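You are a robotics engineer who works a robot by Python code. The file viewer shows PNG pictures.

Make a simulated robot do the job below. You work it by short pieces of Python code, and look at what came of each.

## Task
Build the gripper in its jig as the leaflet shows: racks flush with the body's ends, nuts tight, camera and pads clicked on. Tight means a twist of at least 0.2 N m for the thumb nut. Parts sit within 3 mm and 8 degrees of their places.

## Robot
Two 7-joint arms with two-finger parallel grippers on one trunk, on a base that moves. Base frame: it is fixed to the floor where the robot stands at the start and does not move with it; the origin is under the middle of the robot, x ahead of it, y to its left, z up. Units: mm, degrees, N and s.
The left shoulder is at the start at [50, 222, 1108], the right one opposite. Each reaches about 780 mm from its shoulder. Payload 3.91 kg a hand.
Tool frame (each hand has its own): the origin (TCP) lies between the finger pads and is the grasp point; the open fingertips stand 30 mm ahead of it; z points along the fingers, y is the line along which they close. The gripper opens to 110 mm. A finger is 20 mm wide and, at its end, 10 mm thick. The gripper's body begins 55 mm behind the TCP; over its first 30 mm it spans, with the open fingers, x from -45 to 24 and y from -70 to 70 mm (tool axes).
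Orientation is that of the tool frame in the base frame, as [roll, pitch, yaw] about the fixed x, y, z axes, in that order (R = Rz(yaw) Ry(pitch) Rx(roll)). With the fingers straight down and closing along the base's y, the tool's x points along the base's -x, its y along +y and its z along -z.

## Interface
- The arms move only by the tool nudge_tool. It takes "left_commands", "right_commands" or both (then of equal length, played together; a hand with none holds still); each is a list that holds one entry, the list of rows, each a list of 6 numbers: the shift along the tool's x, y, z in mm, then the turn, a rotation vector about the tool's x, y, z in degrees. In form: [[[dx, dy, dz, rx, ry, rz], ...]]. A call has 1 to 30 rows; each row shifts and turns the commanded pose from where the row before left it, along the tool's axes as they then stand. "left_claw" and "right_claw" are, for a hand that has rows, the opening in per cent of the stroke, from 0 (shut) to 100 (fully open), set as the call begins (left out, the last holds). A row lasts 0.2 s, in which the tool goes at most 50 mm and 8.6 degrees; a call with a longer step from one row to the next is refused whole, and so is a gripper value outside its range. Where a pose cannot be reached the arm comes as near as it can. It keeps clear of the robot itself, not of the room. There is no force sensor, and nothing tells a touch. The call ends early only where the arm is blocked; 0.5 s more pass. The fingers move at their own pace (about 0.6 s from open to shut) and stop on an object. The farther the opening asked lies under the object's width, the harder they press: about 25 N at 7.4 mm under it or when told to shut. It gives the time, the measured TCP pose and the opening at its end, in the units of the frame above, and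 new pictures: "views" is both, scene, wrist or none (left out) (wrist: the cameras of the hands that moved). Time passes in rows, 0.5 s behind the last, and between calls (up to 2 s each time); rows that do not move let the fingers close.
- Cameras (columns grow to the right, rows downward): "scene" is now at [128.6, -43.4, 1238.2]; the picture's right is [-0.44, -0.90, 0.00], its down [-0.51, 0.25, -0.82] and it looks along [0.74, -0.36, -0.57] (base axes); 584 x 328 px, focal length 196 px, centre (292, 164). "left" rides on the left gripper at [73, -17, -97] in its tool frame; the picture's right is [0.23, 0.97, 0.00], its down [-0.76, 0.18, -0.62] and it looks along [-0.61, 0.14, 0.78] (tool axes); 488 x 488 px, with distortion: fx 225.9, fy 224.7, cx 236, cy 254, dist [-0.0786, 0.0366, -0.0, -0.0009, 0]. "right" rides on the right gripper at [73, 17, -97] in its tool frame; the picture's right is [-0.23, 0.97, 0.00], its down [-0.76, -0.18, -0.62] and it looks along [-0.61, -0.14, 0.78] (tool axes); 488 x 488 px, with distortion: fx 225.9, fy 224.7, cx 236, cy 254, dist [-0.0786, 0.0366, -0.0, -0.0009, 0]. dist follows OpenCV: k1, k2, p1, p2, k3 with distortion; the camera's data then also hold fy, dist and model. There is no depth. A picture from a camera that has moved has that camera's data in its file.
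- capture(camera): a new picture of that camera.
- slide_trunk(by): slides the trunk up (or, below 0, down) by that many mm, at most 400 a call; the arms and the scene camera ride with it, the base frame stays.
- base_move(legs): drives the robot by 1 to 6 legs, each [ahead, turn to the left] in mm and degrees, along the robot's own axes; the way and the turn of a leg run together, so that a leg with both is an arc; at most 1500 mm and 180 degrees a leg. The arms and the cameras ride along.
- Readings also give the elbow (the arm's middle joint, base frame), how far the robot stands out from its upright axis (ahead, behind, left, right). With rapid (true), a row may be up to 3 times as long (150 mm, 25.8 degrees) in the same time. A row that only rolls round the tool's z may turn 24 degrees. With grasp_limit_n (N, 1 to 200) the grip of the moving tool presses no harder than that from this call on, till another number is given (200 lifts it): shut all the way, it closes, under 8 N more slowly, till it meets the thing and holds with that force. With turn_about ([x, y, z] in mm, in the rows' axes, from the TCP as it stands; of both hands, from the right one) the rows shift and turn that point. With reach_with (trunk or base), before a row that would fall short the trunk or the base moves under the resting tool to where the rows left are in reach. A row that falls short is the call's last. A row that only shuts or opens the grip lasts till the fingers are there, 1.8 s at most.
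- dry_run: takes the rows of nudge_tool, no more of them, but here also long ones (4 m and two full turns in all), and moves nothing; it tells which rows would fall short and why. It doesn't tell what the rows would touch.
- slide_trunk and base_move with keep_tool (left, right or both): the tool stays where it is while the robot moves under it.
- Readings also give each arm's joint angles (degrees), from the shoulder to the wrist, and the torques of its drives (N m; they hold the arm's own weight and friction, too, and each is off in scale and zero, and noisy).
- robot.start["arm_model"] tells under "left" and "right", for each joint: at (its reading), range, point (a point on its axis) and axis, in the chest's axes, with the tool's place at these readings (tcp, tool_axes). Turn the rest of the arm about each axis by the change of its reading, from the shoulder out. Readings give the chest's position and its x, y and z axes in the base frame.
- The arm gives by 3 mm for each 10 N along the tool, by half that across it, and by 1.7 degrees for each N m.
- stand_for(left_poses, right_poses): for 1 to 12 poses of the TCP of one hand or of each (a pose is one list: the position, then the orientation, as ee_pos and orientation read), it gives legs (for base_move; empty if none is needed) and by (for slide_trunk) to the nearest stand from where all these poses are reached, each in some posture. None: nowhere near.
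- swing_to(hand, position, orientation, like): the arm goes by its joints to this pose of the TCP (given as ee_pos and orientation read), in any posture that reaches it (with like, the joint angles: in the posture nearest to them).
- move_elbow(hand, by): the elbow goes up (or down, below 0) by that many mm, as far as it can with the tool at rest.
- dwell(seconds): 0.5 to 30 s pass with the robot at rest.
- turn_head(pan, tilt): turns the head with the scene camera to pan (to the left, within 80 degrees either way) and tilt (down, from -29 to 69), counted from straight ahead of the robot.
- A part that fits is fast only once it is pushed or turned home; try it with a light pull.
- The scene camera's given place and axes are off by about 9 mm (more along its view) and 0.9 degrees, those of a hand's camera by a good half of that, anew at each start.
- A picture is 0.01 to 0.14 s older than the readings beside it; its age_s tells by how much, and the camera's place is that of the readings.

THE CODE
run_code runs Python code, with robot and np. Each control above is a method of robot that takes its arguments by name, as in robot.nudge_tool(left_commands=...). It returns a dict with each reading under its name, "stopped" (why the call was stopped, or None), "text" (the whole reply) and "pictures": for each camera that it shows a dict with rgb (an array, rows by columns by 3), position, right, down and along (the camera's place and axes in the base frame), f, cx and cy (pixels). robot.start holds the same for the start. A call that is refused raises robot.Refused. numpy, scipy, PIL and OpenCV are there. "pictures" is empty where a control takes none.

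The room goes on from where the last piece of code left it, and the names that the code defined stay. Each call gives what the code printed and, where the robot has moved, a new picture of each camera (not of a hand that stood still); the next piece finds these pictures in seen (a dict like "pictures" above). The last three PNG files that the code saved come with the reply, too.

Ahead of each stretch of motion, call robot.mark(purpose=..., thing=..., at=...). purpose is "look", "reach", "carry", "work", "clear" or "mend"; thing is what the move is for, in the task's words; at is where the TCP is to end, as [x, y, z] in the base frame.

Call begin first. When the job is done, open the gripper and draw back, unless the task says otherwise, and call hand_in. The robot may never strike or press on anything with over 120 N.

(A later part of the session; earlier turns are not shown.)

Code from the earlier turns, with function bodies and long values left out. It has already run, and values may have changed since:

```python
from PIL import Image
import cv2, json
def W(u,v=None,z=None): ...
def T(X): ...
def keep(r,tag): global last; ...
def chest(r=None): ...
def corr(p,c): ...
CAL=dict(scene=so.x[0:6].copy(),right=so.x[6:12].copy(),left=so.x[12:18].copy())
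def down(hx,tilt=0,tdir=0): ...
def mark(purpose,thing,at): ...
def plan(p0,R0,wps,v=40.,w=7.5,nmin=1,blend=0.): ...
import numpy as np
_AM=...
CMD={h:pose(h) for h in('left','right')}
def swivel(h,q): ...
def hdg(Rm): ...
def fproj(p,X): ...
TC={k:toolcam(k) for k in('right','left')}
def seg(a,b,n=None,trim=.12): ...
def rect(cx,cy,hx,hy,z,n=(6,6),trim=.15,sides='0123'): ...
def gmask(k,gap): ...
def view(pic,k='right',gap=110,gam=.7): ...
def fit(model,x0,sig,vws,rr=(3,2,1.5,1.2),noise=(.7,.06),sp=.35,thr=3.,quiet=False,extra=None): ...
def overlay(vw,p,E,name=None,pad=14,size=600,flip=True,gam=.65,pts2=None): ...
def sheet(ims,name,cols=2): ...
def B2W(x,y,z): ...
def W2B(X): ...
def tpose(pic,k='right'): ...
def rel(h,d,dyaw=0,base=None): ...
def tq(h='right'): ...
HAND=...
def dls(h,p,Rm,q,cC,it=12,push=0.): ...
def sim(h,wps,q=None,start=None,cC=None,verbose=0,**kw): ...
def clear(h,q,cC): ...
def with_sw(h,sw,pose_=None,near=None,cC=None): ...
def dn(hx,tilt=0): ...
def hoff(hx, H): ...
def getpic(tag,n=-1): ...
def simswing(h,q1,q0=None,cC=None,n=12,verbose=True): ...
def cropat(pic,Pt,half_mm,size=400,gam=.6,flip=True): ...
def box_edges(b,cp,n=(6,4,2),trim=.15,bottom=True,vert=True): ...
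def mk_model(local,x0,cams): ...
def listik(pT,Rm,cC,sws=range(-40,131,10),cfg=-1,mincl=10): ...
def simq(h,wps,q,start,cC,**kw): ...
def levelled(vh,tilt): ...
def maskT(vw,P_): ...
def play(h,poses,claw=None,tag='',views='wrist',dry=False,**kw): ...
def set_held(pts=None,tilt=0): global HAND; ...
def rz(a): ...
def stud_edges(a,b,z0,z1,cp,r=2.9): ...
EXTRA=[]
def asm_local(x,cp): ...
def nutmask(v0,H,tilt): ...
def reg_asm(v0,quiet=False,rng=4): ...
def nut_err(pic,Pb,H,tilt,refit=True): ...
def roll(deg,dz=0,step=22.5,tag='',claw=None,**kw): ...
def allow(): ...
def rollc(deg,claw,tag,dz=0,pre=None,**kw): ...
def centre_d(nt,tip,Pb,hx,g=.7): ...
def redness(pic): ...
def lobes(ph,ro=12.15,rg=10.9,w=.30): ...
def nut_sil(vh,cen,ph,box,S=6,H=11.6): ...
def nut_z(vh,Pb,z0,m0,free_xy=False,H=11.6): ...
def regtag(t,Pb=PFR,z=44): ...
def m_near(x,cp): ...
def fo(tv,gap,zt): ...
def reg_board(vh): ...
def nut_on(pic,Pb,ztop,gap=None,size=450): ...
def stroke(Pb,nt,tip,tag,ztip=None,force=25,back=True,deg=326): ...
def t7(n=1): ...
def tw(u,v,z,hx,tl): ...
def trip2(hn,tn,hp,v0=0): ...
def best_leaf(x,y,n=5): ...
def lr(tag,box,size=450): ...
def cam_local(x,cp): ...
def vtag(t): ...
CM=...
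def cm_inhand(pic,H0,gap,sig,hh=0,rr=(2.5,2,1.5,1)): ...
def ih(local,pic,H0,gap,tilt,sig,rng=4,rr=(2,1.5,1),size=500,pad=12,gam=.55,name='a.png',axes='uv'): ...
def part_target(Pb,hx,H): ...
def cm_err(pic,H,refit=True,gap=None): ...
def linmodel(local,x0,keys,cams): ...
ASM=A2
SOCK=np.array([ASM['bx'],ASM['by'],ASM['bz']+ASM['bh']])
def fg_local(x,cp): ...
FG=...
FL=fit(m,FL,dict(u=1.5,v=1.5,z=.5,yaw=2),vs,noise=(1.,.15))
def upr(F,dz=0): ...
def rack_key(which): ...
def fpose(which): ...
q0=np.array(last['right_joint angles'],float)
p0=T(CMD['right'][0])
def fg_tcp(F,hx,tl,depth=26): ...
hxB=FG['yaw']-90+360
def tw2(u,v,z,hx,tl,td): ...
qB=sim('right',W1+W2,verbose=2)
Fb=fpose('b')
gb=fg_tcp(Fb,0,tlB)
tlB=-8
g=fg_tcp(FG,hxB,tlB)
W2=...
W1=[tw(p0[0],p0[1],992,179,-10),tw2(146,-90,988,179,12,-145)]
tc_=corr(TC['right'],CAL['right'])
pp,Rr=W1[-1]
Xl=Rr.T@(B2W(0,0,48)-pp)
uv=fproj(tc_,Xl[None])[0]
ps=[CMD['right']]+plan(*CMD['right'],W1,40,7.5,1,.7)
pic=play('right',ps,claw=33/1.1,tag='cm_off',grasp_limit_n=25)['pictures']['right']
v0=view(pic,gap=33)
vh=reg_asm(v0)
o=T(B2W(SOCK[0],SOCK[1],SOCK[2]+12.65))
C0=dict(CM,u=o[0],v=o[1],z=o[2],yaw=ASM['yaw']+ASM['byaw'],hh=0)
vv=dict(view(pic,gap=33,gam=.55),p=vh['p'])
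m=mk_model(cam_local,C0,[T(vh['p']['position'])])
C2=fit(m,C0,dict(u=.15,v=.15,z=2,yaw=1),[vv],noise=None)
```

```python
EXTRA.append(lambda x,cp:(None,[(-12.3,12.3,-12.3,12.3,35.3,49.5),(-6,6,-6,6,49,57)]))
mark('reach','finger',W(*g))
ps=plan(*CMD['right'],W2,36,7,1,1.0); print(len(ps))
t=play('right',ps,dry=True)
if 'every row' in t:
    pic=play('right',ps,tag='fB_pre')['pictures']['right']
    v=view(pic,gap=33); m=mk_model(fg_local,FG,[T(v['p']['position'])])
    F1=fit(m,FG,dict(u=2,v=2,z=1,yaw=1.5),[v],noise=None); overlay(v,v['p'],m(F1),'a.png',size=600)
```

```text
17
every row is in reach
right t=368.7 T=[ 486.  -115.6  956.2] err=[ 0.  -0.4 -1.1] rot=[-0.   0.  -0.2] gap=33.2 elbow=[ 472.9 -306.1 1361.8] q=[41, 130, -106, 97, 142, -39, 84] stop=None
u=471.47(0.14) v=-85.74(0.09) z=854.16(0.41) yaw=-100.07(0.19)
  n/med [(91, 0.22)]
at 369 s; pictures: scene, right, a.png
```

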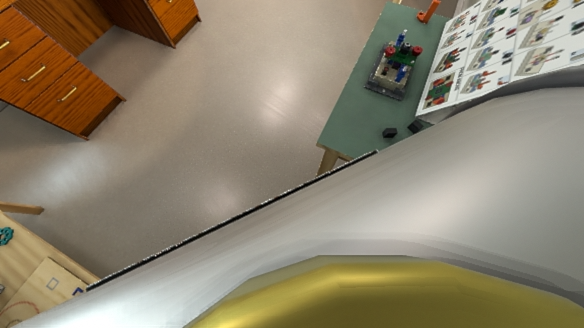

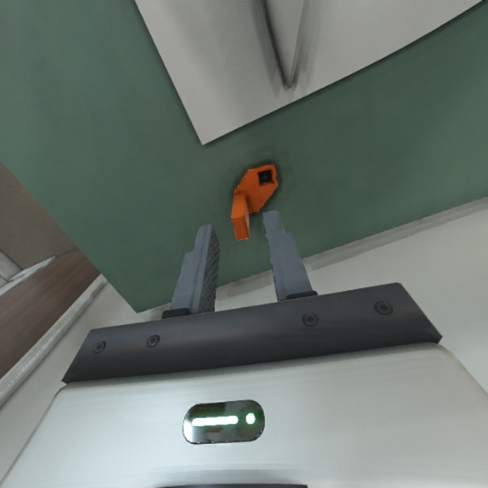

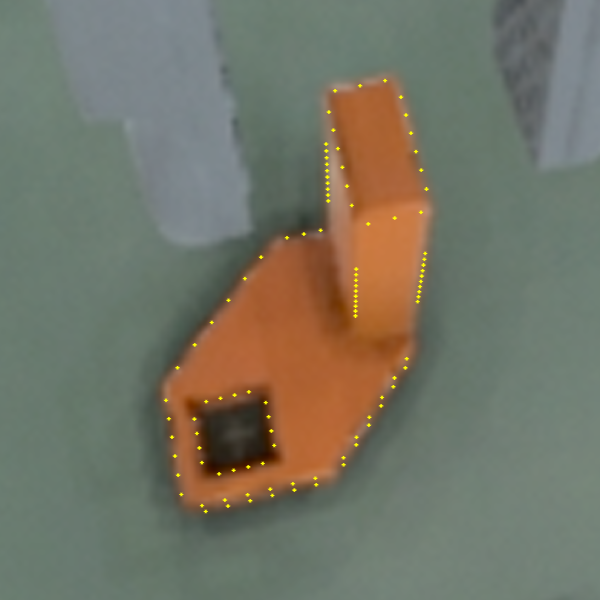

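```python
d=fg_tcp(F1,hxB,tlB,27)-T(tpose(pic)[0]); print(d)
pic=play('right',[rel('right',[d[0],d[1],d[2]*f]) for f in(.45,.85,1)],tag='fB_at')['pictures']['right']
def fg_want(tl,depth=27):
    F0=dict(FG,u=0,v=0,z=0,yaw=90); t_=fg_tcp(F0,0,tl,depth); return dict(F0,u=-t_[0],v=-t_[1],z=-t_[2])
H0=fg_want(tlB); print({k:round(H0[k],1) for k in 'uvz'})
HF=ih(fg_local,pic,H0,33,tlB,dict(u=1.5,v=1.5,z=1,yaw=1),rng=3)
```

```text
[  1.8  -1.8 -40. ]
right t=369.8 T=[ 488.7 -115.9  917.3] err=[ 1.   1.2 -0. ] rot=[ 0.1 -0.  -0.2] gap=33.2 elbow=[ 485.  -293.1 1333.6] q=[47, 125, -113, 94, 140, -35, 84] stop=None
{'u': np.float64(20.8), 'v': np.float64(-27.6), 'z': np.float64(-63.1)}
u=21.19(0.12) v=-25.79(0.07) z=-63.23(0.30) yaw=90.83(0.17)
  n/med [(95, 0.27)]
at 370 s; pictures: scene, right, a.png
```

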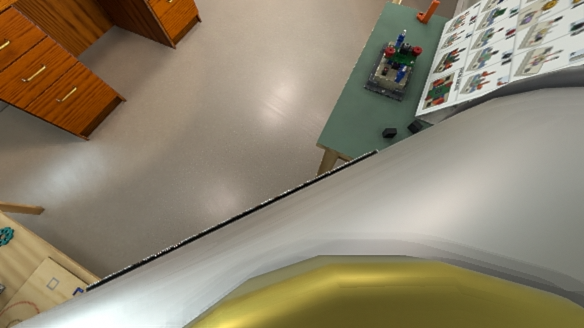

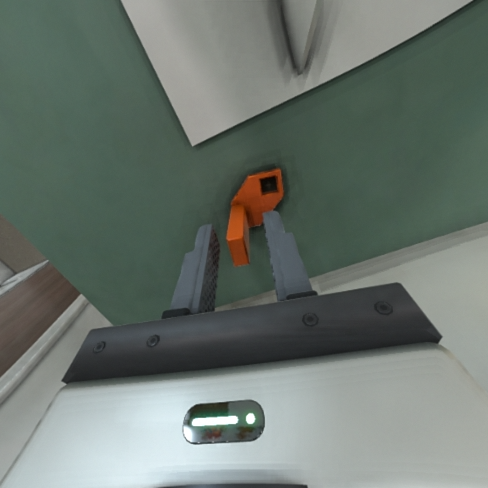

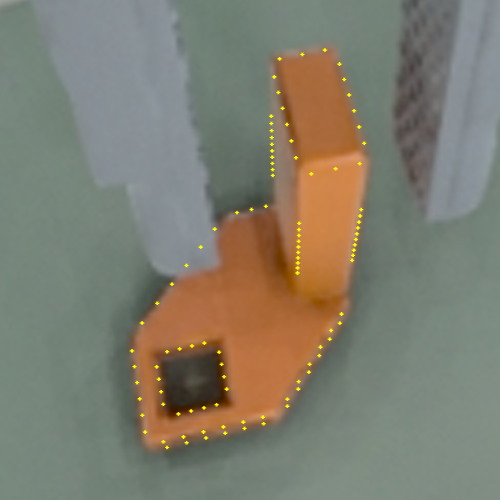

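```python
dd=rz(hxB)@np.array([0,1.4,0])
pic=play('right',[rel('right',dd)]*3,claw=0,tag='fB_grip',grasp_limit_n=200)['pictures']['right']
HF=ih(fg_local,pic,dict(HF,v=-27.3),last['right_finger_gap'],tlB,dict(u=1.5,v=1.5,z=1,yaw=1),rng=2)
```

```text
right t=370.5 T=[ 487.6 -118.2  917.6] err=[0.2 0.2 0.3] rot=[ 0.1 -0.2 -0.2] gap=9.4 elbow=[ 484.7 -295.6 1336.5] q=[47, 125, -113, 94, 140, -35, 84] stop=None
u=21.52(0.13) v=-26.43(0.08) z=-62.92(0.43) yaw=91.39(0.28)
  n/med [(51, 0.3)]
at 371 s; pictures: scene, right, a.png
```

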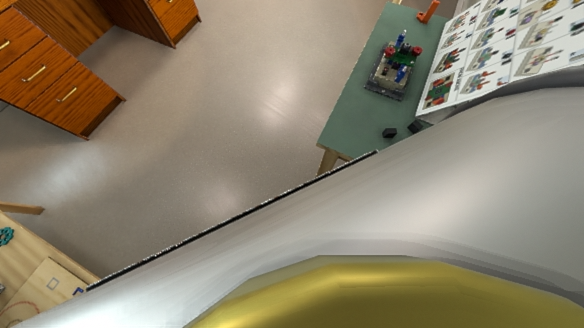

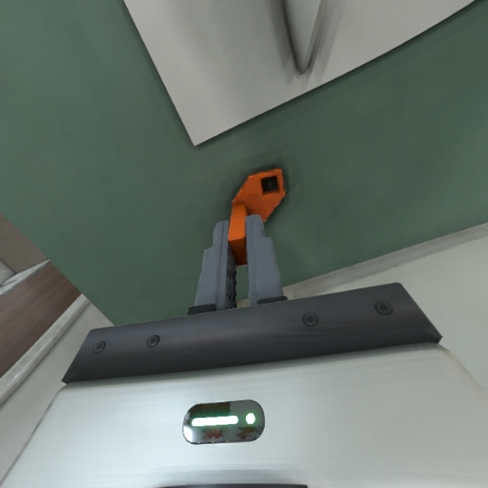

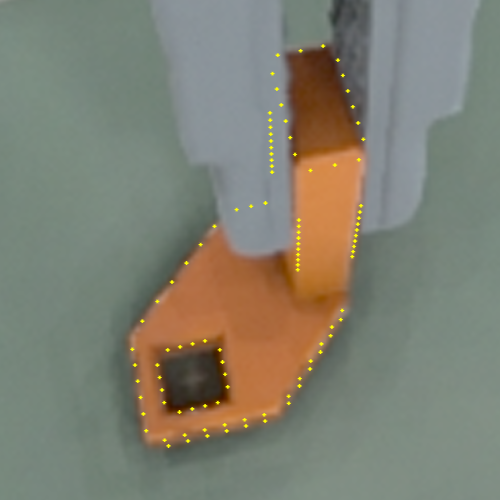

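```python
hold_pts=[np.array([HF['u'],HF['v'],HF['z']])+rz(HF['yaw'])@np.array(p) for p in[(-10,-10,-6),(-10,10,-6),(14,-10,-6),(32,8,-6),(32,31,-6),(13,31,-6)]]
set_held(hold_pts,tlB)
KEYB,_=rack_key('b'); hxb=360+90-HF['yaw']+ASM['yaw']
tg=part_target(KEYB+[0,0,6+20+5],hxb,HF); print(KEYB,tg,hxb)
p0=T(CMD['right'][0])
WB=[tw(p0[0],p0[1],945,hxB,tlB),tw2(490,-185,962,185,8,-160),tw2(420,-250,965,222,13,-130),tw2(295,-255,962,268,17,-115),tw2(200,-222,972,305,17,-110),tw2(145,-120,1018,340,9,-70),tw(tg[0],tg[1]-3,tg[2]+10,hxb,tlB),tw(*tg,hxb,tlB)]
qq=sim('right',WB,verbose=3)
ps=plan(*CMD['right'],WB,38,7.8,1,1.0); print(len(ps))
print([ (T(p).round().astype(int).tolist(), round(min((T(p+R@x)[2] for x in HAND[-6:])))) for p,R in ps])
t=play('right',ps,dry=True)
```

```text
[ 19.2 -64.9  27.3] [ 123.6  -28.9 1004.9] 358.56762362190636
   [487, -118, 927] [46, 127, -111, 95, 140, -36, 84] sw 29 el [482, -300, 1341] cl 36 35 e 0.0
   [489, -155, 954] [45, 134, -110, 102, 137, -39, 77] sw 30 el [483, -331, 1366] cl 35 36 e 0.0
   [480, -193, 962] [45, 139, -111, 109, 133, -40, 68] sw 30 el [483, -353, 1380] cl 44 33 e 0.0
   [458, -215, 963] [44, 141, -111, 115, 130, -39, 61] sw 30 el [479, -358, 1388] cl 64 54 e 0.0
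   [436, -235, 964] [41, 142, -110, 120, 127, -38, 54] sw 29 el [474, -359, 1396] cl 69 62 e 0.0
   [410, -250, 965] [39, 141, -108, 126, 124, -36, 48] sw 28 el [468, -351, 1402] cl 59 59 e 0.0
   [378, -252, 964] [36, 139, -103, 130, 121, -35, 45] sw 28 el [462, -335, 1403] cl 44 28 e 0.0
   [345, -253, 963] [34, 136, -98, 133, 117, -35, 43] sw 30 el [457, -318, 1399] cl 37 37 e 0.0
   [312, -254, 962] [32, 133, -91, 136, 112, -36, 43] sw 34 el [454, -299, 1391] cl 42 48 e 0.0
   [281, -250, 964] [32, 128, -85, 138, 108, -39, 42] sw 39 el [452, -281, 1379] cl 54 37 e 0.0
   [250, -239, 967] [32, 124, -78, 137, 106, -44, 39] sw 46 el [451, -263, 1361] cl 63 35 e 0.0
   [219, -229, 970] [33, 118, -71, 136, 105, -50, 35] sw 53 el [447, -244, 1339] cl 80 55 e 0.0
   [193, -208, 978] [34, 112, -64, 132, 104, -58, 29] sw 61 el [441, -225, 1316] cl 95 76 e 0.0
   [175, -175, 993] [35, 105, -56, 127, 103, -69, 21] sw 69 el [432, -208, 1292] cl 96 81 e 0.0
   [156, -141, 1008] [36, 98, -48, 120, 100, -81, 12] sw 78 el [419, -190, 1263] cl 88 98 e 0.0
   [140, -100, 1017] [38, 89, -44, 112, 93, -92, 0] sw 88 el [397, -173, 1228] cl 64 101 e 0.0
   [128, -50, 1014] [42, 80, -42, 102, 82, -99, -15] sw 96 el [369, -158, 1196] cl 33 104 e 0.0
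   [124, -29, 1005] [43, 77, -43, 97, 78, -100, -21] sw 98 el [357, -154, 1185] cl 24 102 e 0.0
 sim: arm 24 hand 25 err 0.0 jm 5 elbow_u 483 sw 98 q [43, 77, -43, 97, 78, -100, -21]
27
[([488, -120, 935], 866), ([488, -145, 950], 881), ([487, -173, 958], 888), ([479, -194, 962], 892), ([465, -208, 963], 893), ([450, -222, 964], 894), ([436, -235, 964], 894), ([420, -246, 965], 895), ([401, -251, 965], 895), ([380, -252, 964], 894), ([359, -252, 964], 894), ([338, -253, 963], 893), ([317, -254, 963], 893), ([297, -253, 963], 893), ([277, -249, 964], 894), ([257, -242, 966], 897), ([237, -235, 968], 899), ([217, -228, 970], 902), ([200, -216, 975], 907), ([187, -198, 983], 915), ([175, -176, 993], 924), ([163, -154, 1003], 934), ([152, -131, 1012], 942), ([142, -104, 1016], 947), ([133, -72, 1016], 947), ([126, -41, 1013], 944), ([124, -29, 1005], 936)]
every row is in reach
at 371 s; pictures: scene
```

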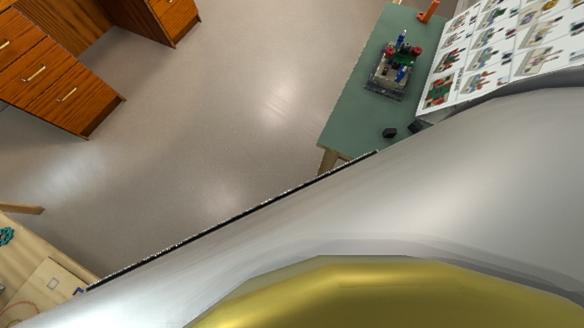

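```python
q0=np.array(last['right_joint angles'],float)
for hs in [(200,270,340,355,358),(175,180,190,230,310),(172,172,175,179,250),(230,330,358,358,358)]:
    W_=[tw(p0[0],p0[1],945,hxB,tlB),tw2(490,-185,962,hs[0],8,-160),tw2(420,-255,965,hs[1],13,-130),tw2(295,-260,962,hs[2],17,-115),tw2(200,-222,972,hs[3],17,-110),tw2(145,-120,1018,hs[4],9,-70),tw(tg[0],tg[1]-3,tg[2]+10,hxb,tlB),tw(*tg,hxb,tlB)]
    q,i=simq('right',W_,q0,CMD['right'],chest()); print(hs,q.round().tolist(),i)
print(listik(tg,dn(hxb,tlB),chest()))
WB1=[tw(p0[0],p0[1],945,hxB,tlB),tw2(490,-185,962,180,8,-160),tw2(420,-250,965,200,13,-130),tw2(295,-255,965,225,17,-115),tw2(230,-240,975,240,17,-112)]
q1,i=simq('right',WB1,q0,CMD['right'],chest()); print(q1.round(),i)
hov=tw(tg[0],tg[1],tg[2]+10,hxb,tlB)
for sw in (30,45):
    qs=with_sw('right',sw,hov,near=np.array([-20,120,-20,100,130,-45,-50.])); print(qs.round()); simswing('right',qs,q1)
```

```text
(200, 270, 340, 355, 358) [49.0, 78.0, -50.0, 97.0, 79.0, -98.0, -20.0] {'arm': 31, 'hand': 23, 'err': np.float64(0.0), 'jm': 3, 'j6': 36, 'j4': 138, 'dq': 6, 'sw': 95}
(175, 180, 190, 230, 310) [-40.0, 112.0, 18.0, 97.0, 102.0, -72.0, -21.0] {'arm': 36, 'hand': 23, 'err': np.float64(0.0), 'jm': 7, 'j6': 24, 'j4': 138, 'dq': 9, 'sw': 61}
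(172, 172, 175, 179, 250) [-37.0, 116.0, 11.0, 97.0, 106.0, -68.0, -22.0] {'arm': 36, 'hand': 21, 'err': np.float64(0.0), 'jm': 7, 'j6': 21, 'j4': 138, 'dq': 8, 'sw': 55}
(230, 330, 358, 358, 358) [43.0, 77.0, -43.0, 97.0, 78.0, -100.0, -21.0] {'arm': 24, 'hand': 15, 'err': np.float64(0.0), 'jm': 2, 'j6': 36, 'j4': 138, 'dq': 7, 'sw': 98}
[(-40, 14, 172, [120, 0, 133, 97, -133, -48, -103]), (-30, 8, 172, [125, 5, 139, 97, -146, -43, -95]), (20, 5, 172, [-38, 142, -13, 97, 139, -45, -39]), (30, 12, 172, [-36, 135, -7, 97, 128, -51, -32]), (40, 20, 172, [-35, 127, -1, 97, 119, -57, -27]), (50, 27, 172, [-36, 120, 6, 97, 110, -64, -23]), (60, 27, 148, [-39, 113, 16, 97, 103, -71, -21]), (70, 18, 117, [-48, 106, 31, 97, 96, -79, -20]), (80, 27, 84, [110, 79, -120, 97, 90, -86, -19]), (90, 21, 49, [68, 80, -72, 97, 83, -94, -20]), (100, 14, 18, [39, 76, -37, 97, 76, -101, -21])]
[ 20. 124. -65. 138. 111. -40.  87.] {'arm': 36, 'hand': 19, 'err': np.float64(0.0), 'jm': 6, 'j6': 31, 'j4': 139, 'dq': 6, 'sw': 42}
[-34. 135.  -8.  98. 129. -52. -33.]
   [230, -240, 975] [-0.11, -0.27, -0.96] el [424, -246, 1380] 80 73
   [236, -215, 977] [-0.06, -0.24, -0.97] el [413, -241, 1388] 69 48
   [240, -191, 981] [-0.02, -0.2, -0.98] el [401, -236, 1395] 63 24
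   [241, -167, 986] [0.02, -0.17, -0.99] el [388, -230, 1401] 63 26
   [240, -145, 992] [0.05, -0.14, -0.99] el [375, -224, 1406] 69 17
   [235, -124, 997] [0.08, -0.11, -0.99] el [361, -217, 1410] 79 17
   [227, -104, 1003] [0.1, -0.08, -0.99] el [347, -211, 1412] 91 26
   [216, -86, 1008] [0.12, -0.06, -0.99] el [332, -204, 1413] 105 37
   [202, -70, 1012] [0.14, -0.04, -0.99] el [317, -198, 1412] 121 49
   [185, -56, 1015] [0.14, -0.02, -0.99] el [302, -191, 1411] 137 61
   [167, -45, 1016] [0.15, -0.01, -0.99] el [286, -184, 1407] 155 74
   [146, -35, 1016] [0.15, -0.0, -0.99] el [271, -178, 1403] 173 90
   [124, -29, 1015] [0.14, -0.0, -0.99] el [256, -172, 1397] 182 107
 swing: arm 63 hand 17 minz 975
[-33. 124.   2.  98. 115. -61. -26.]
   [230, -240, 975] [-0.11, -0.27, -0.96] el [424, -246, 1380] 80 73
   [233, -215, 976] [-0.06, -0.24, -0.97] el [413, -238, 1385] 72 49
   [233, -191, 979] [-0.02, -0.2, -0.98] el [403, -231, 1388] 69 28
   [231, -168, 982] [0.02, -0.17, -0.99] el [392, -223, 1390] 71 35
   [226, -146, 987] [0.06, -0.14, -0.99] el [381, -216, 1391] 79 24
   [219, -126, 991] [0.08, -0.11, -0.99] el [370, -208, 1391] 91 28
   [209, -107, 995] [0.11, -0.08, -0.99] el [359, -201, 1390] 103 38
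   [198, -90, 1000] [0.12, -0.06, -0.99] el [348, -193, 1388] 117 49
   [185, -74, 1004] [0.13, -0.04, -0.99] el [337, -186, 1385] 131 59
   [171, -60, 1007] [0.14, -0.02, -0.99] el [327, -179, 1381] 146 69
   [155, -48, 1010] [0.14, -0.01, -0.99] el [316, -173, 1376] 161 81
   [140, -38, 1013] [0.14, -0.01, -0.99] el [307, -166, 1370] 176 94
   [124, -29, 1015] [0.14, -0.0, -0.99] el [297, -160, 1364] 182 107
 swing: arm 69 hand 24 minz 975
at 371 s; pictures: none, as the robot has not moved
```

```python
hs=(176,182,186,205,285)
WB=[tw(p0[0]+1,p0[1],947,hxB,tlB),tw2(497,-190,963,hs[0],8,-160),tw2(425,-260,965,hs[1],13,-130),tw2(295,-258,962,hs[2],17,-115),tw2(198,-220,972,hs[3],17,-110),tw2(145,-120,1018,hs[4],9,-70),tw(tg[0],tg[1]-3,tg[2]+9,hxb,tlB),tw(*tg,hxb,tlB)]
q,i=simq('right',WB,q0,CMD['right'],chest()); print(q.round().tolist(),i)
ps=plan(*CMD['right'],WB,42,8.2,1,1.0); print(len(ps),[T(p).round().astype(int).tolist() for p,_ in ps])
k=[j for j,(p,_) in enumerate(ps) if T(p)[0]<175][0]; print(k)
mark('carry','finger',W(*tg)-[0,0,25])
t=play('right',ps,dry=True)
if 'every row' in t and i['hand']>20 and i['sw']<70: r=play('right',ps[:k+1],tag='fB_mid')
```

```text
[-38.0, 115.0, 13.0, 97.0, 105.0, -69.0, -22.0] {'arm': 32, 'hand': 27, 'err': np.float64(0.0), 'jm': 6, 'j6': 23, 'j4': 138, 'dq': 8, 'sw': 57}
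31 [[488, -121, 936], [492, -151, 953], [487, -186, 961], [468, -218, 964], [437, -244, 964], [402, -257, 964], [362, -259, 964], [321, -257, 963], [281, -250, 964], [243, -237, 967], [212, -224, 971], [194, -212, 976], [188, -202, 980], [183, -192, 985], [178, -181, 990], [172, -171, 994], [167, -161, 999], [162, -151, 1004], [156, -141, 1008], [151, -131, 1013], [146, -121, 1016], [143, -111, 1018], [141, -102, 1017], [138, -92, 1017], [136, -83, 1016], [134, -73, 1016], [131, -63, 1015], [129, -54, 1015], [127, -44, 1014], [124, -34, 1012], [124, -29, 1005]]
15
every row is in reach
right t=374.4 T=[ 172.6 -170.4  992.8] err=[ 0.4  1.  -1.6] rot=[ 0.1 -0.2 -0.1] gap=9.4 elbow=[ 390.5 -198.3 1356.4] q=[1, 116, -32, 125, 114, -56, 93] stop=None
at 374 s; pictures: scene, right
```

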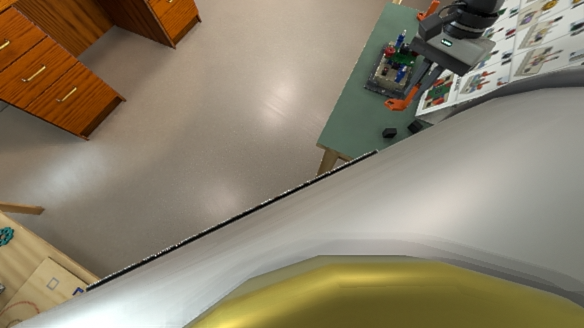

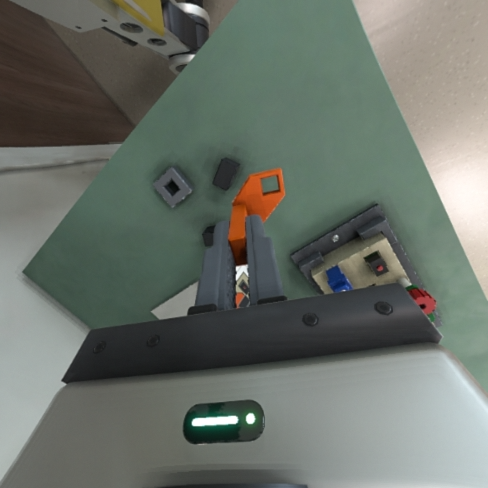

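```python
def simps(ps,q,cC=None,verbose=2):
    cC=cC or chest(); ma=mh=1e9
    for j,(p_,R_) in enumerate(ps):
        q,e=dls('right',p_,R_,q,cC,8,push=1.); a,b,E=clear('right',q,cC); ma=min(ma,a); mh=min(mh,b)
        if verbose and (j%verbose==0 or j==len(ps)-1): print('  ',T(p_).round().astype(int).tolist(),round(hdg(R_)),q.round().astype(int).tolist(),'sw',round(swivel('right',q)),'el',E.round().astype(int).tolist(),round(a),round(b),round(e,1))
    return q,ma,mh
print('predicted',simps(ps[:k+1],q0,verbose=0)[0].round())
qn=np.array(last['right_joint angles'],float); print(swivel('right',qn))
print(simps(ps[k+1:]+[tw(tg[0],tg[1],tg[2]-25,hxb,tlB)],qn))
```

```text
predicted [ -1. 118. -31. 125. 116. -54.  91.]
52.19203684424094
   [167, -161, 999] -108 [1, 114, -29, 123, 113, -60, 86] sw 55 el [389, -195, 1348] 132 84 0.0
   [156, -141, 1008] -92 [-1, 111, -21, 120, 110, -66, 73] sw 60 el [389, -187, 1332] 134 93 0.0
   [146, -121, 1016] -76 [-5, 108, -14, 116, 106, -72, 58] sw 65 el [387, -180, 1317] 131 103 0.0
   [141, -102, 1017] -60 [-14, 105, -2, 112, 104, -77, 42] sw 69 el [379, -171, 1302] 124 110 0.0
   [136, -83, 1016] -44 [-24, 107, 7, 108, 103, -76, 25] sw 67 el [365, -164, 1306] 131 111 0.0
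   [131, -63, 1015] -28 [-30, 109, 11, 104, 103, -75, 8] sw 64 el [351, -159, 1312] 140 108 0.0
   [127, -44, 1014] -12 [-34, 111, 14, 100, 103, -74, -10] sw 62 el [339, -155, 1316] 146 106 0.0
   [124, -29, 1005] -1 [-39, 113, 16, 97, 103, -71, -21] sw 60 el [329, -150, 1315] 147 102 0.0
   [124, -29, 980] -1 [-44, 114, 17, 96, 102, -67, -21] sw 57 el [320, -146, 1309] 143 90 0.0
(array([-44.3, 113.5,  16.9,  96.4, 102.3, -67. , -20.5]), np.float64(123.62588424084103), np.float64(84.13754926601457))
at 374 s; pictures: none, as the robot has not moved
```

```python
WB2=[tw2(150,-120,1016,254,10,-90),tw2(130,-60,1018,285,7,-45),tw(tg[0],tg[1]-2,tg[2]+8,hxb-8,tlB),tw(*tg,hxb,tlB)]
ps2=plan(*CMD['right'],WB2,40,8.2,1,1.0); print(len(ps2)); r_=simps(ps2,qn); print(r_)
def fg_err(pic,H,K,yawK,tilt,refit=True):
    gap=last['right_finger_gap']
    if refit: H=ih(fg_local,pic,H,gap,tilt,dict(u=.6,v=.6,z=.4,yaw=.5),rng=0,size=450,gam=.7)
    v0=view(pic,gap=gap); tp,Rl=levelled(v0,tilt); Mh=rz(H['yaw']); o=np.array([H['u'],H['v'],H['z']])
    maskT(v0,[tp+Rl@(o+Mh@np.array([a,b,c])) for a,b in[(-11,-11),(-11,11),(15,-11),(33,7),(33,32),(12,32)] for c in(0,-6)])
    maskT(v0,[tp+Rl@(o+Mh@np.array([a,b,c])) for a in(22,33) for b in(9,30) for c in(0,58)])
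    vh=reg_asm(v0); tp,Rl=levelled(vh,tilt)
    bot=W2B(W(tp+Rl@(o+[0,0,-FG['t']]))); e=(K-bot)[:2]
    yw=(np.degrees(np.arctan2(Rl[1,0],Rl[0,0]))+H['yaw']-ASM['yaw']-yawK+180)%360-180
    print('err',e.round(2).tolist(),'foot over head',round(bot[2]-K[2],2),'yaw',round(yw,2),'lean',np.degrees(Rl[:2,2]).round(2).tolist(),'tcp-cmd',(tp-T(CMD['right'][0])).round(2).tolist())
    sheet([ih.img if ih.img.shape[0]==450 else np.zeros((450,450,3),np.uint8),overlay(vh,vh['p'],reg_asm.E,None,size=450)],'a.png'); fg_err.vh=vh
    return H,e,bot[2]-K[2],yw
t=play('right',ps2,dry=True)
if 'every row' in t and r_[1]>80:
    pic=play('right',ps2,tag='fB_hover')['pictures']['right']; HF,e,h,yw=fg_err(pic,HF,KEYB,90,tlB)
```

```text
16
   [165, -155, 1001] -113 [1, 115, -28, 122, 114, -59, 90] sw 55 el [389, -195, 1350] 133 84 0.0
   [146, -107, 1016] -99 [-7, 109, -13, 113, 110, -69, 77] sw 63 el [383, -179, 1323] 134 105 0.0
   [135, -76, 1017] -84 [-21, 107, 3, 106, 106, -74, 61] sw 66 el [367, -166, 1311] 133 113 0.0
   [129, -57, 1017] -68 [-29, 110, 9, 102, 106, -73, 45] sw 63 el [350, -160, 1316] 143 119 0.0
   [128, -50, 1016] -52 [-32, 111, 12, 100, 106, -74, 29] sw 62 el [343, -157, 1317] 145 119 0.0
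   [126, -43, 1015] -37 [-35, 112, 14, 99, 105, -74, 13] sw 62 el [338, -155, 1316] 146 115 0.0
   [125, -36, 1014] -21 [-37, 112, 16, 98, 105, -74, -2] sw 62 el [334, -153, 1316] 147 110 0.0
   [124, -30, 1009] -5 [-39, 112, 17, 97, 103, -73, -17] sw 61 el [331, -151, 1314] 146 105 0.0
   [124, -29, 1005] -1 [-39, 112, 17, 97, 102, -72, -21] sw 61 el [330, -150, 1312] 145 102 0.0
(array([-39.5, 112.1,  17.1,  97.3, 102.2, -71.9, -20.8]), np.float64(130.49670311235272), np.float64(84.37089640909235))
every row is in reach
right t=377.9 T=[ 123.   -27.4 1004.5] err=[-0.5  1.6 -0.4] rot=[-0.  -0.3 -0.3] gap=9.4 elbow=[ 327.8 -148.4 1311.6] q=[-40, 113, 17, 97, 103, -71, -21] stop=None
u=21.81(0.11) v=-26.55(0.07) z=-62.54(0.31) yaw=91.29(0.26)
  n/med [(49, 0.27)] 
u=124.80(0.07) v=10.27(0.08) z=882.09(0.21) yaw=0.13(0.05)
  n/med [(158, 0.28)] 
err [0.57, -1.09] foot over head 25.75 yaw -0.45 lean [-0.23, -0.01] tcp-cmd [-0.97, 1.33, 0.38]
at 378 s; pictures: scene, right, a.png
```

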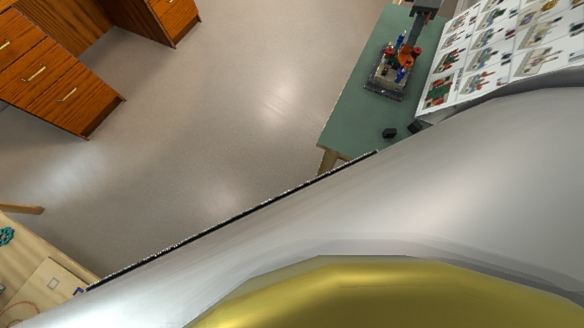

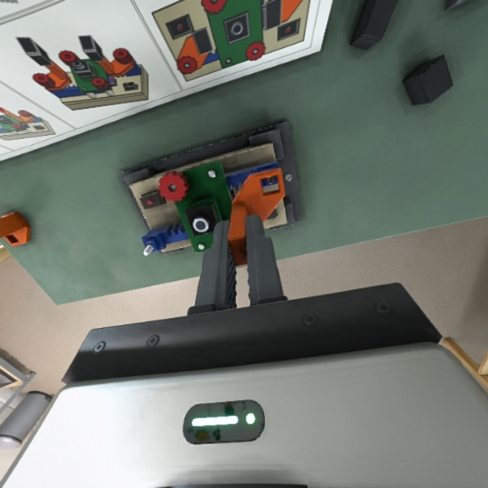

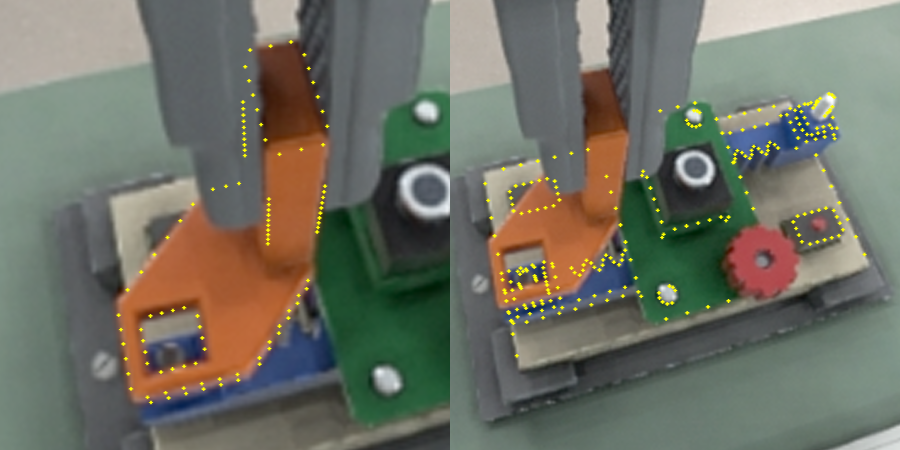

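```python
def fg_local(x,cp):
    P_=np.array([(-x['e'],-x['e2']),(x['x5'],-x['e2']),(x['x4'],x['y4']),(x['x4'],x['y3']),(x['x3'],x['y3']),(-x['e'],x['y2'])]); t=x['t']; E=[]
    for i in range(6):
        a,b=P_[i],P_[(i+1)%6]; n=np.array([b[1]-a[1],a[0]-b[0]]); s_=n@(cp[:2]-a)/np.linalg.norm(n)
        if i!=2 and not(0<s_<45): E.append(seg([*a,0],[*b,0],6,.12))
        if s_>0: E.append(seg([*a,-t],[*b,-t],6,.12))
    so=x['so']
    for sd,val in zip('0123',(cp[0],cp[1],-cp[0],-cp[1])):   # near edges at the top, far edges at the bottom
        E.append(rect(0,0,so,so,0 if val>6 else -t,(4,4),.25,sd))
    b=(x['ux']-x['ut'],x['ux']+x['ut'],x['uy']-x['uw'],x['uy']+x['uw'],0,x['H']); E.append(box_edges(b,cp,(3,6,10),bottom=False))
    return np.vstack(E),[b]
tags=['bo_pre','pin_pre','n1_pre','pin_at','fB_pre','fB_at']; vs=[vtag(t) for t in tags]; FG2=dict(FG,so=6.3)
for it in range(2):
    m=mk_model(fg_local,FG2,[T(v['p']['position']) for v in vs])
    FG2=fit(m,FG2,dict(u=1.5,v=1.5,z=.7,yaw=1,so=.5,e=.5,e2=.5,x5=1,x4=1,y4=1,y3=1,x3=1,y2=.5,t=.3,ux=1,uy=1,ut=.5,uw=.5,H=1),vs,noise=(.8,.15),rr=(1.5,1.2,1))
ims=[overlay(v,c,m(FG2,i),size=400,pad=8) for i,(v,c) in enumerate(zip(vs,fit.cams))]
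shape={k:FG2[k] for k in FG2 if k not in('u','v','z','yaw')}
for t in ('fB_mid','fB_hover'):
    H_=ih(fg_local,getpic(t),dict(HF,**shape),9.4,tlB,dict(u=1,v=1,z=1,yaw=1),rng=0,size=400,gam=.7); ims.append(ih.img)
sheet(ims,'a.png',4)
```

```text
u=470.15(0.40) v=-85.04(0.38) z=855.27(0.51) yaw=-100.08(0.13) so=6.11(0.03) e=10.13(0.06) e2=9.78(0.08) x5=14.27(0.15) x4=32.29(0.18) y4=7.57(0.19) y3=30.98(0.13) x3=12.64(0.19) y2=10.12(0.16) t=6.47(0.14) ux=27.36(0.11) uy=19.69(0.11) ut=5.03(0.03) uw=9.92(0.04) H=57.38(0.24)
  n/med [(96, 0.19), (80, 0.17), (79, 0.2), (59, 0.12), (79, 0.11), (82, 0.17)] ('dcam', [[0.3, 0.5, -0.6], [0.6, -0.1, -0.1], [-0.3, -0.1, -0.2], [0.1, -0.8, -0.4], [-0.6, 0.5, 0.5], [-0.3, 0.1, 0.8]])
u=470.02(0.40) v=-85.05(0.38) z=855.53(0.51) yaw=-100.61(0.13) so=6.11(0.04) e=10.10(0.06) e2=9.67(0.08) x5=14.28(0.14) x4=32.02(0.18) y4=7.81(0.19) y3=31.10(0.14) x3=12.41(0.20) y2=10.05(0.16) t=6.63(0.14) ux=27.37(0.11) uy=20.03(0.11) ut=5.03(0.03) uw=9.79(0.04) H=57.56(0.25)
  n/med [(94, 0.22), (78, 0.15), (80, 0.2), (57, 0.12), (79, 0.13), (82, 0.16)] ('dcam', [[0.8, 0.7, -0.6], [0.1, 0.1, -1.1], [-0.2, -0.2, -0.0], [0.1, -0.7, -0.4], [-0.6, 0.2, 0.7], [-0.1, -0.1, 1.1]])
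u=21.49(0.13) v=-26.63(0.07) z=-62.42(0.40) yaw=90.61(0.27)
  n/med [(46, 0.26)] 
u=21.78(0.15) v=-26.57(0.08) z=-61.54(0.46) yaw=89.88(0.30)
  n/med [(41, 0.29)]
at 378 s; pictures: a.png
```

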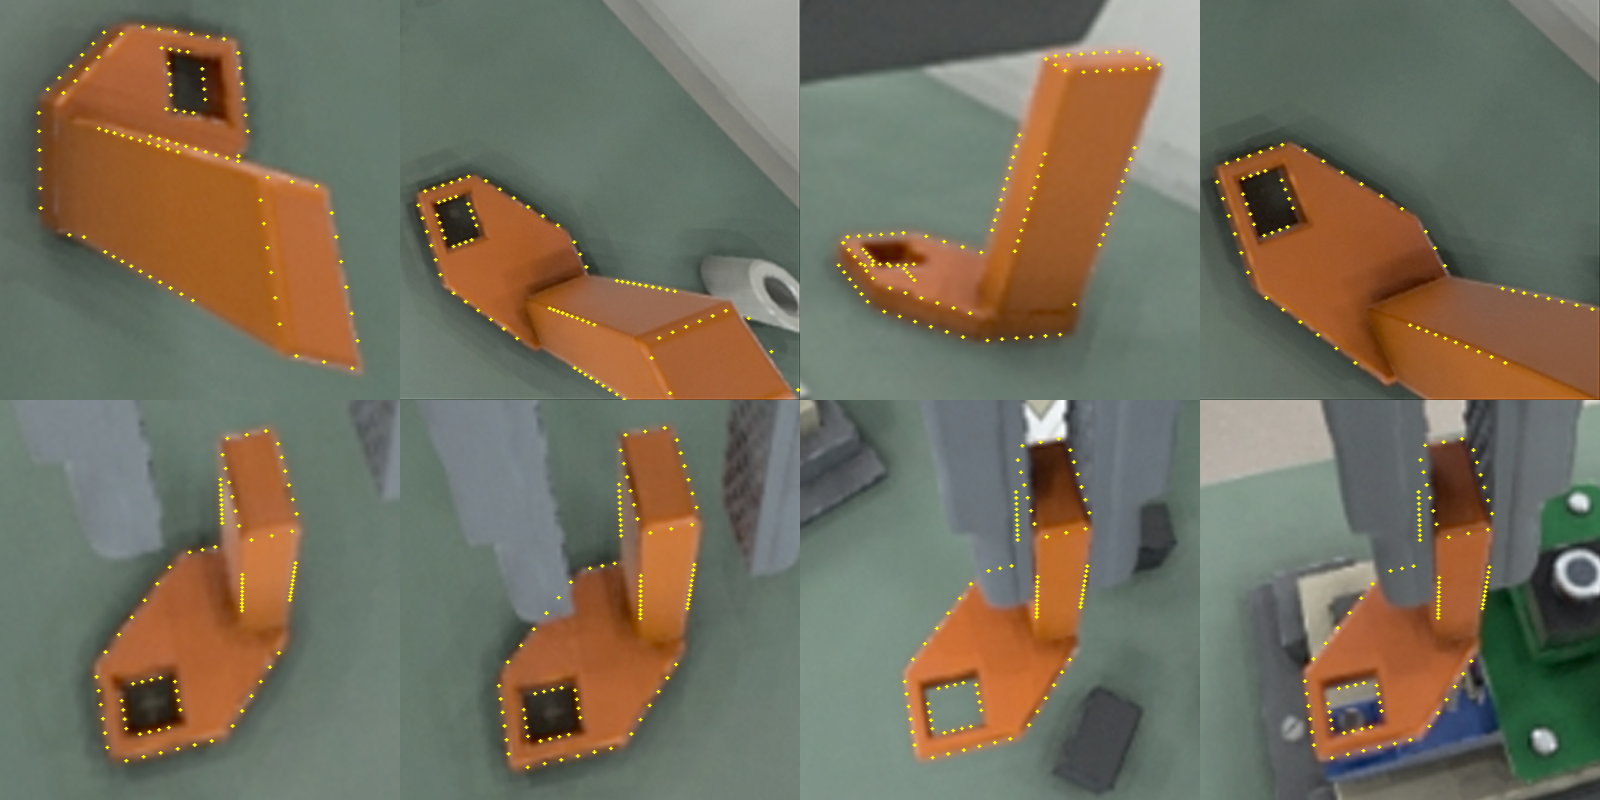

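```python
FG.update(shape); FL.update(shape); HF=dict(HF,**shape); HF.update(u=21.55,v=-26.6,z=-62.4,yaw=90.6)
def refit_racks(vs,extra_sig={},show=True):
    global ASM
    sg=dict(rb=1,rf=1,rxb=.5,rxf=.5,**extra_sig); m=linmodel(asm_local,ASM,list(sg),[T(v['p']['position']) for v in vs])
    ASM=fit(m,ASM,sg,vs,noise=(.5,.15),rr=(2,1.5,1.2))
    if show: sheet([overlay(v,c,m(ASM,i),size=550) for i,(v,c) in enumerate(zip(vs,fit.cams))],'b.png')
refit_racks([reg_asm(view(getpic('cm_off'),gap=33),quiet=True),fg_err.vh])
KEYB,_=rack_key('b'); print(KEYB)
_,e,h,yw=fg_err(pic,HF,KEYB,90,tlB,refit=False)
```

```text
rb=-74.90(0.08) rf=76.34(0.08) rxb=26.37(0.09) rxf=-25.18(0.07)
  n/med [(215, 0.33), (160, 0.26)] ('dcam', [[0.0, -0.0, -0.4], [0.2, 0.1, 0.0]])
[ 19.6 -64.9  27.3]
u=124.49(0.07) v=10.22(0.08) z=882.23(0.20) yaw=0.14(0.05)
  n/med [(163, 0.27)] 
err [0.99, -1.05] foot over head 25.21 yaw -1.15 lean [-0.23, -0.01] tcp-cmd [-0.66, 1.38, 0.24]
at 378 s; pictures: b.png, a.png
```

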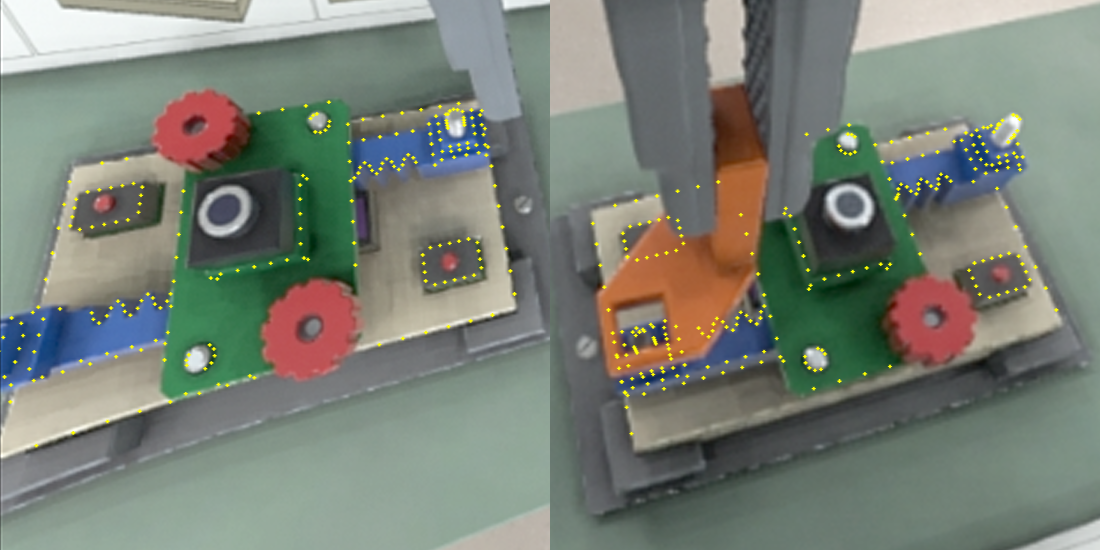

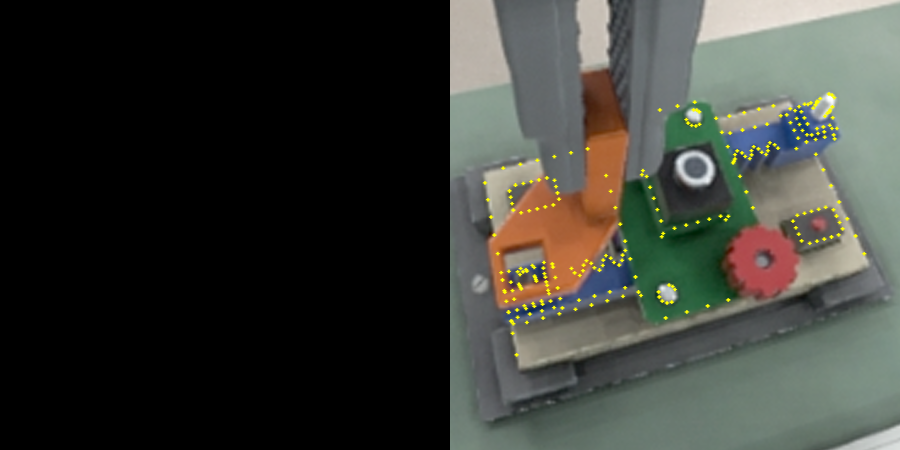

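```python
def fg_move(H,e,dz,dyaw,tag,fr=(.45,.85,1.)):
    hx=hdg(CMD['right'][1]); o=hoff(hx,H); d=np.r_[e[:2]-(rz(dyaw)@o-o)[:2],dz]
    return play('right',[rel('right',[d[0],d[1],d[2]*f],dyaw) for f in fr],tag=tag)['pictures']['right']
pic=fg_move(HF,e,-16.8,.8,'fB_s1'); _,e,h,yw=fg_err(pic,HF,KEYB,90,tlB)
Image.fromarray(cropat(pic,T(B2W(*KEYB))+[0,0,10],22,700,gam=.7)).save('b.png')
```

```text
right t=378.8 T=[123.5 -28.8 986.2] err=[-0.7  1.5 -1.9] rot=[-0.1 -0.2 -0.2] gap=9.4 elbow=[ 325.2 -144.4 1311.9] q=[-43, 113, 17, 97, 102, -68, -21] stop=None
u=21.74(0.11) v=-26.51(0.07) z=-61.99(0.31) yaw=90.11(0.26)
  n/med [(44, 0.3)] 
u=126.09(0.07) v=8.91(0.08) z=882.96(0.17) yaw=0.06(0.06)
  n/med [(147, 0.25)] 
err [-0.16, 0.07] foot over head 8.58 yaw -0.73 lean [-0.11, 0.1] tcp-cmd [-0.6, 1.31, -0.01]
at 379 s; pictures: scene, right, a.png, b.png
```

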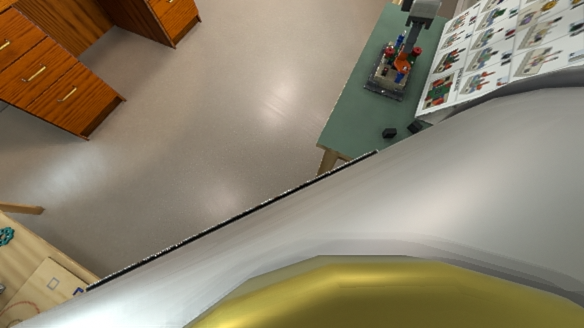

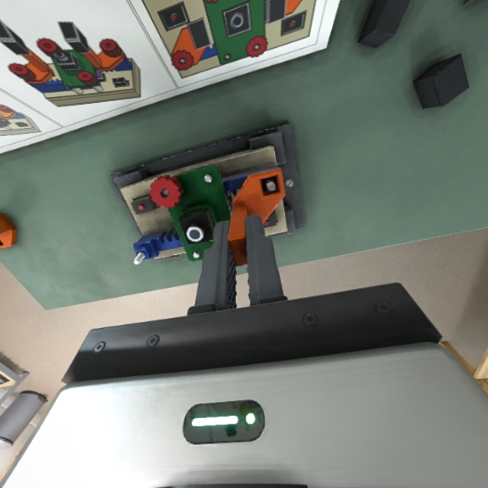

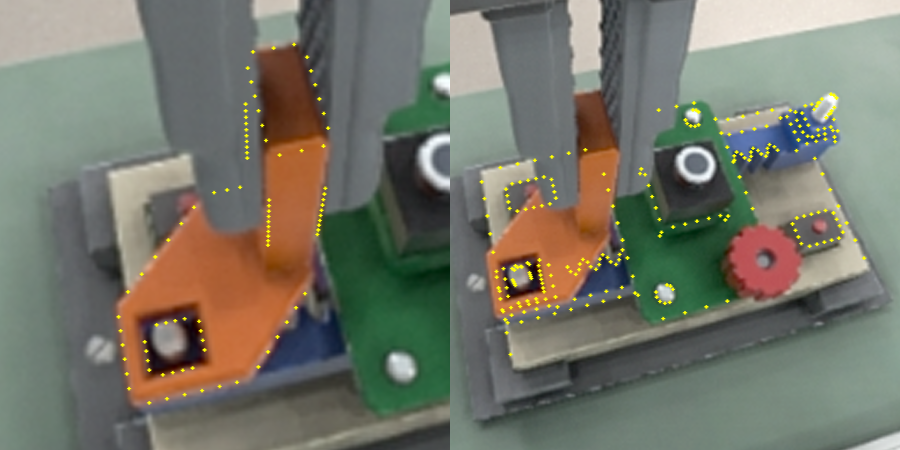

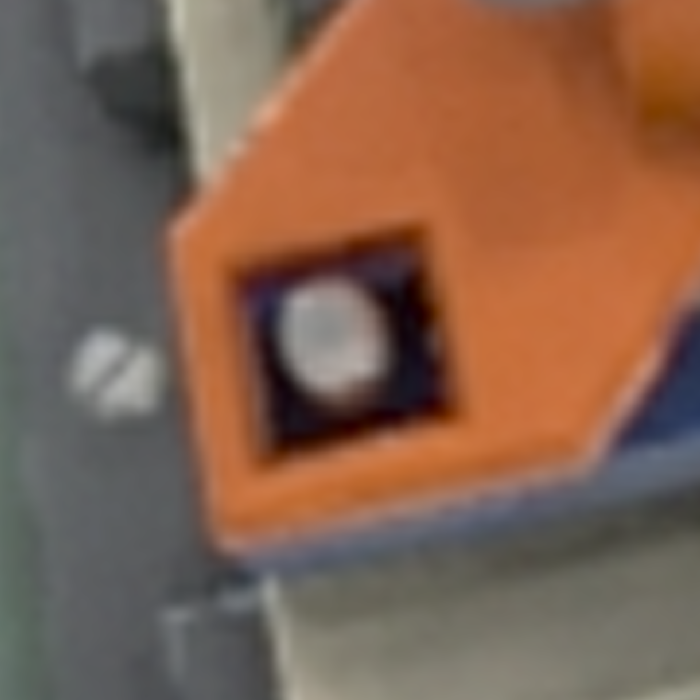

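```python
pic=fg_move(HF,e*0,-5.5,0,'fB_in1',fr=(.4,.75,1)); tq(); _,e,h,yw=fg_err(pic,HF,KEYB,90,tlB)
```

```text
right t=379.7 T=[125.2 -30.3 981. ] err=[ 1.  -0.  -1.6] rot=[-0.1 -0.2 -0.2] gap=9.4 elbow=[ 321.6 -146.6 1309.7] q=[-44, 113, 17, 97, 102, -68, -21] stop=None
  torques [8.14, 10.52, 4.02, -1.24, -0.11, -0.14, 0.01]
u=21.98(0.12) v=-26.58(0.08) z=-61.87(0.31) yaw=90.54(0.26)
  n/med [(43, 0.36)] 
u=124.95(0.08) v=8.82(0.08) z=882.11(0.18) yaw=0.38(0.06)
  n/med [(136, 0.22)] 
err [-0.48, -0.16] foot over head 2.93 yaw -0.6 lean [-0.16, 0.11] tcp-cmd [-0.44, 1.74, -0.31]
at 380 s; pictures: scene, right, a.png
```

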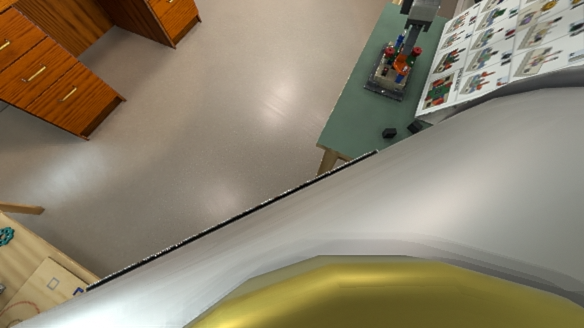

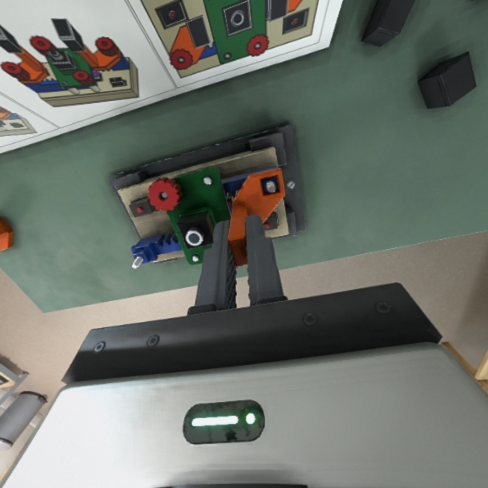

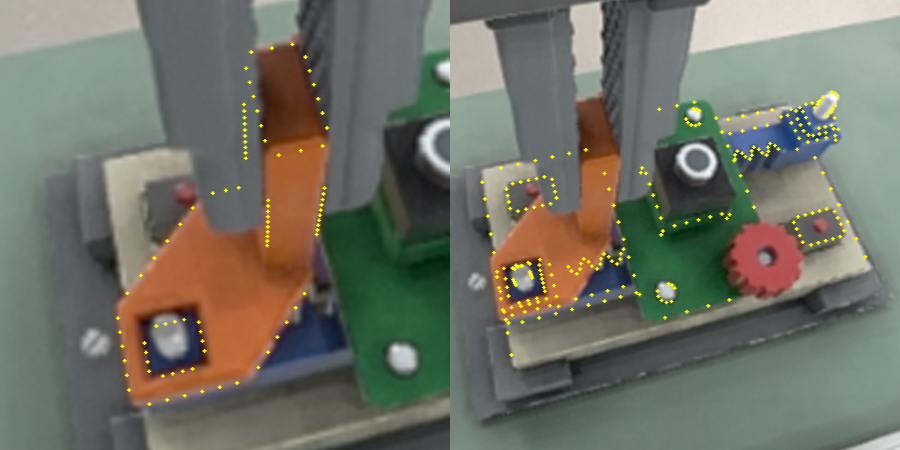

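```python
pic=fg_move(HF,e*.3,-4.2,0,'fB_in2',fr=(.55,1)); tq(); _,e,h,yw=fg_err(pic,HF,KEYB,90,tlB)
```

```text
right t=380.5 T=[124.3 -30.1 978.6] err=[0.2 0.2 0.2] rot=[-0.  -0.4 -0.1] gap=9.4 elbow=[ 319.3 -144.1 1309.7] q=[-45, 114, 17, 96, 102, -67, -21] stop=None
  torques [6.88, 9.63, 3.46, -1.07, 0.04, 0.02, -0.03]
u=22.04(0.12) v=-26.57(0.08) z=-61.97(0.31) yaw=90.71(0.27)
  n/med [(40, 0.35)] 
u=126.88(0.07) v=8.74(0.08) z=882.77(0.17) yaw=0.20(0.06)
  n/med [(143, 0.21)] 
err [-0.24, 0.21] foot over head 0.4 yaw -0.29 lean [-0.42, 0.15] tcp-cmd [-0.96, 1.4, 1.35]
at 381 s; pictures: scene, a.png
```

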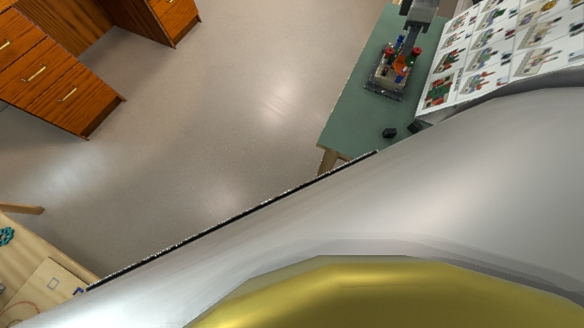

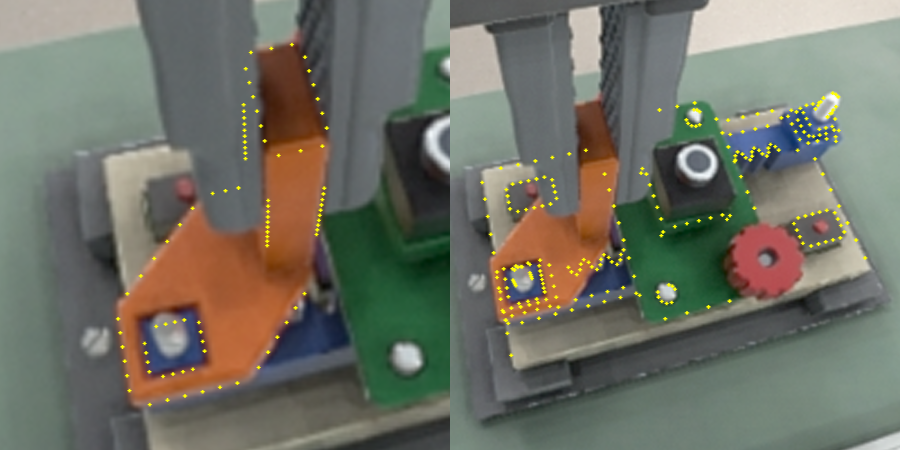

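```python
tc_=corr(TC['right'],CAL['right'])
def toolplane(pic,x,yr=(-60,60),zr=(-62,40),sc=7):
    a,b=np.meshgrid(np.arange(*yr,1/sc),np.arange(*zr,1/sc)); X=np.stack([np.full(a.shape,x),a,b],-1); uv=fproj(tc_,X)-.5
    im=cv2.remap((255*(pic['rgb']/255.)**.7).astype(np.uint8),uv[...,0].astype(np.float32),uv[...,1].astype(np.float32),cv2.INTER_CUBIC)
    for y in range(yr[0],yr[1],10): cv2.line(im,(int((y-yr[0])*sc),0),(int((y-yr[0])*sc),im.shape[0]),(255,255,0) if y else (255,0,0),1)
    for z in range(-60,zr[1],10): cv2.line(im,(0,int((z-zr[0])*sc)),(im.shape[1],int((z-zr[0])*sc)),(255,255,0) if z else (255,0,0),1)
    return im
Image.fromarray(toolplane(getpic('cm_off'),8.6)).save('a.png'); Image.fromarray(toolplane(getpic('fB_pre'),8.6)).save('b.png')
```

```text
at 381 s; pictures: a.png, b.png
```

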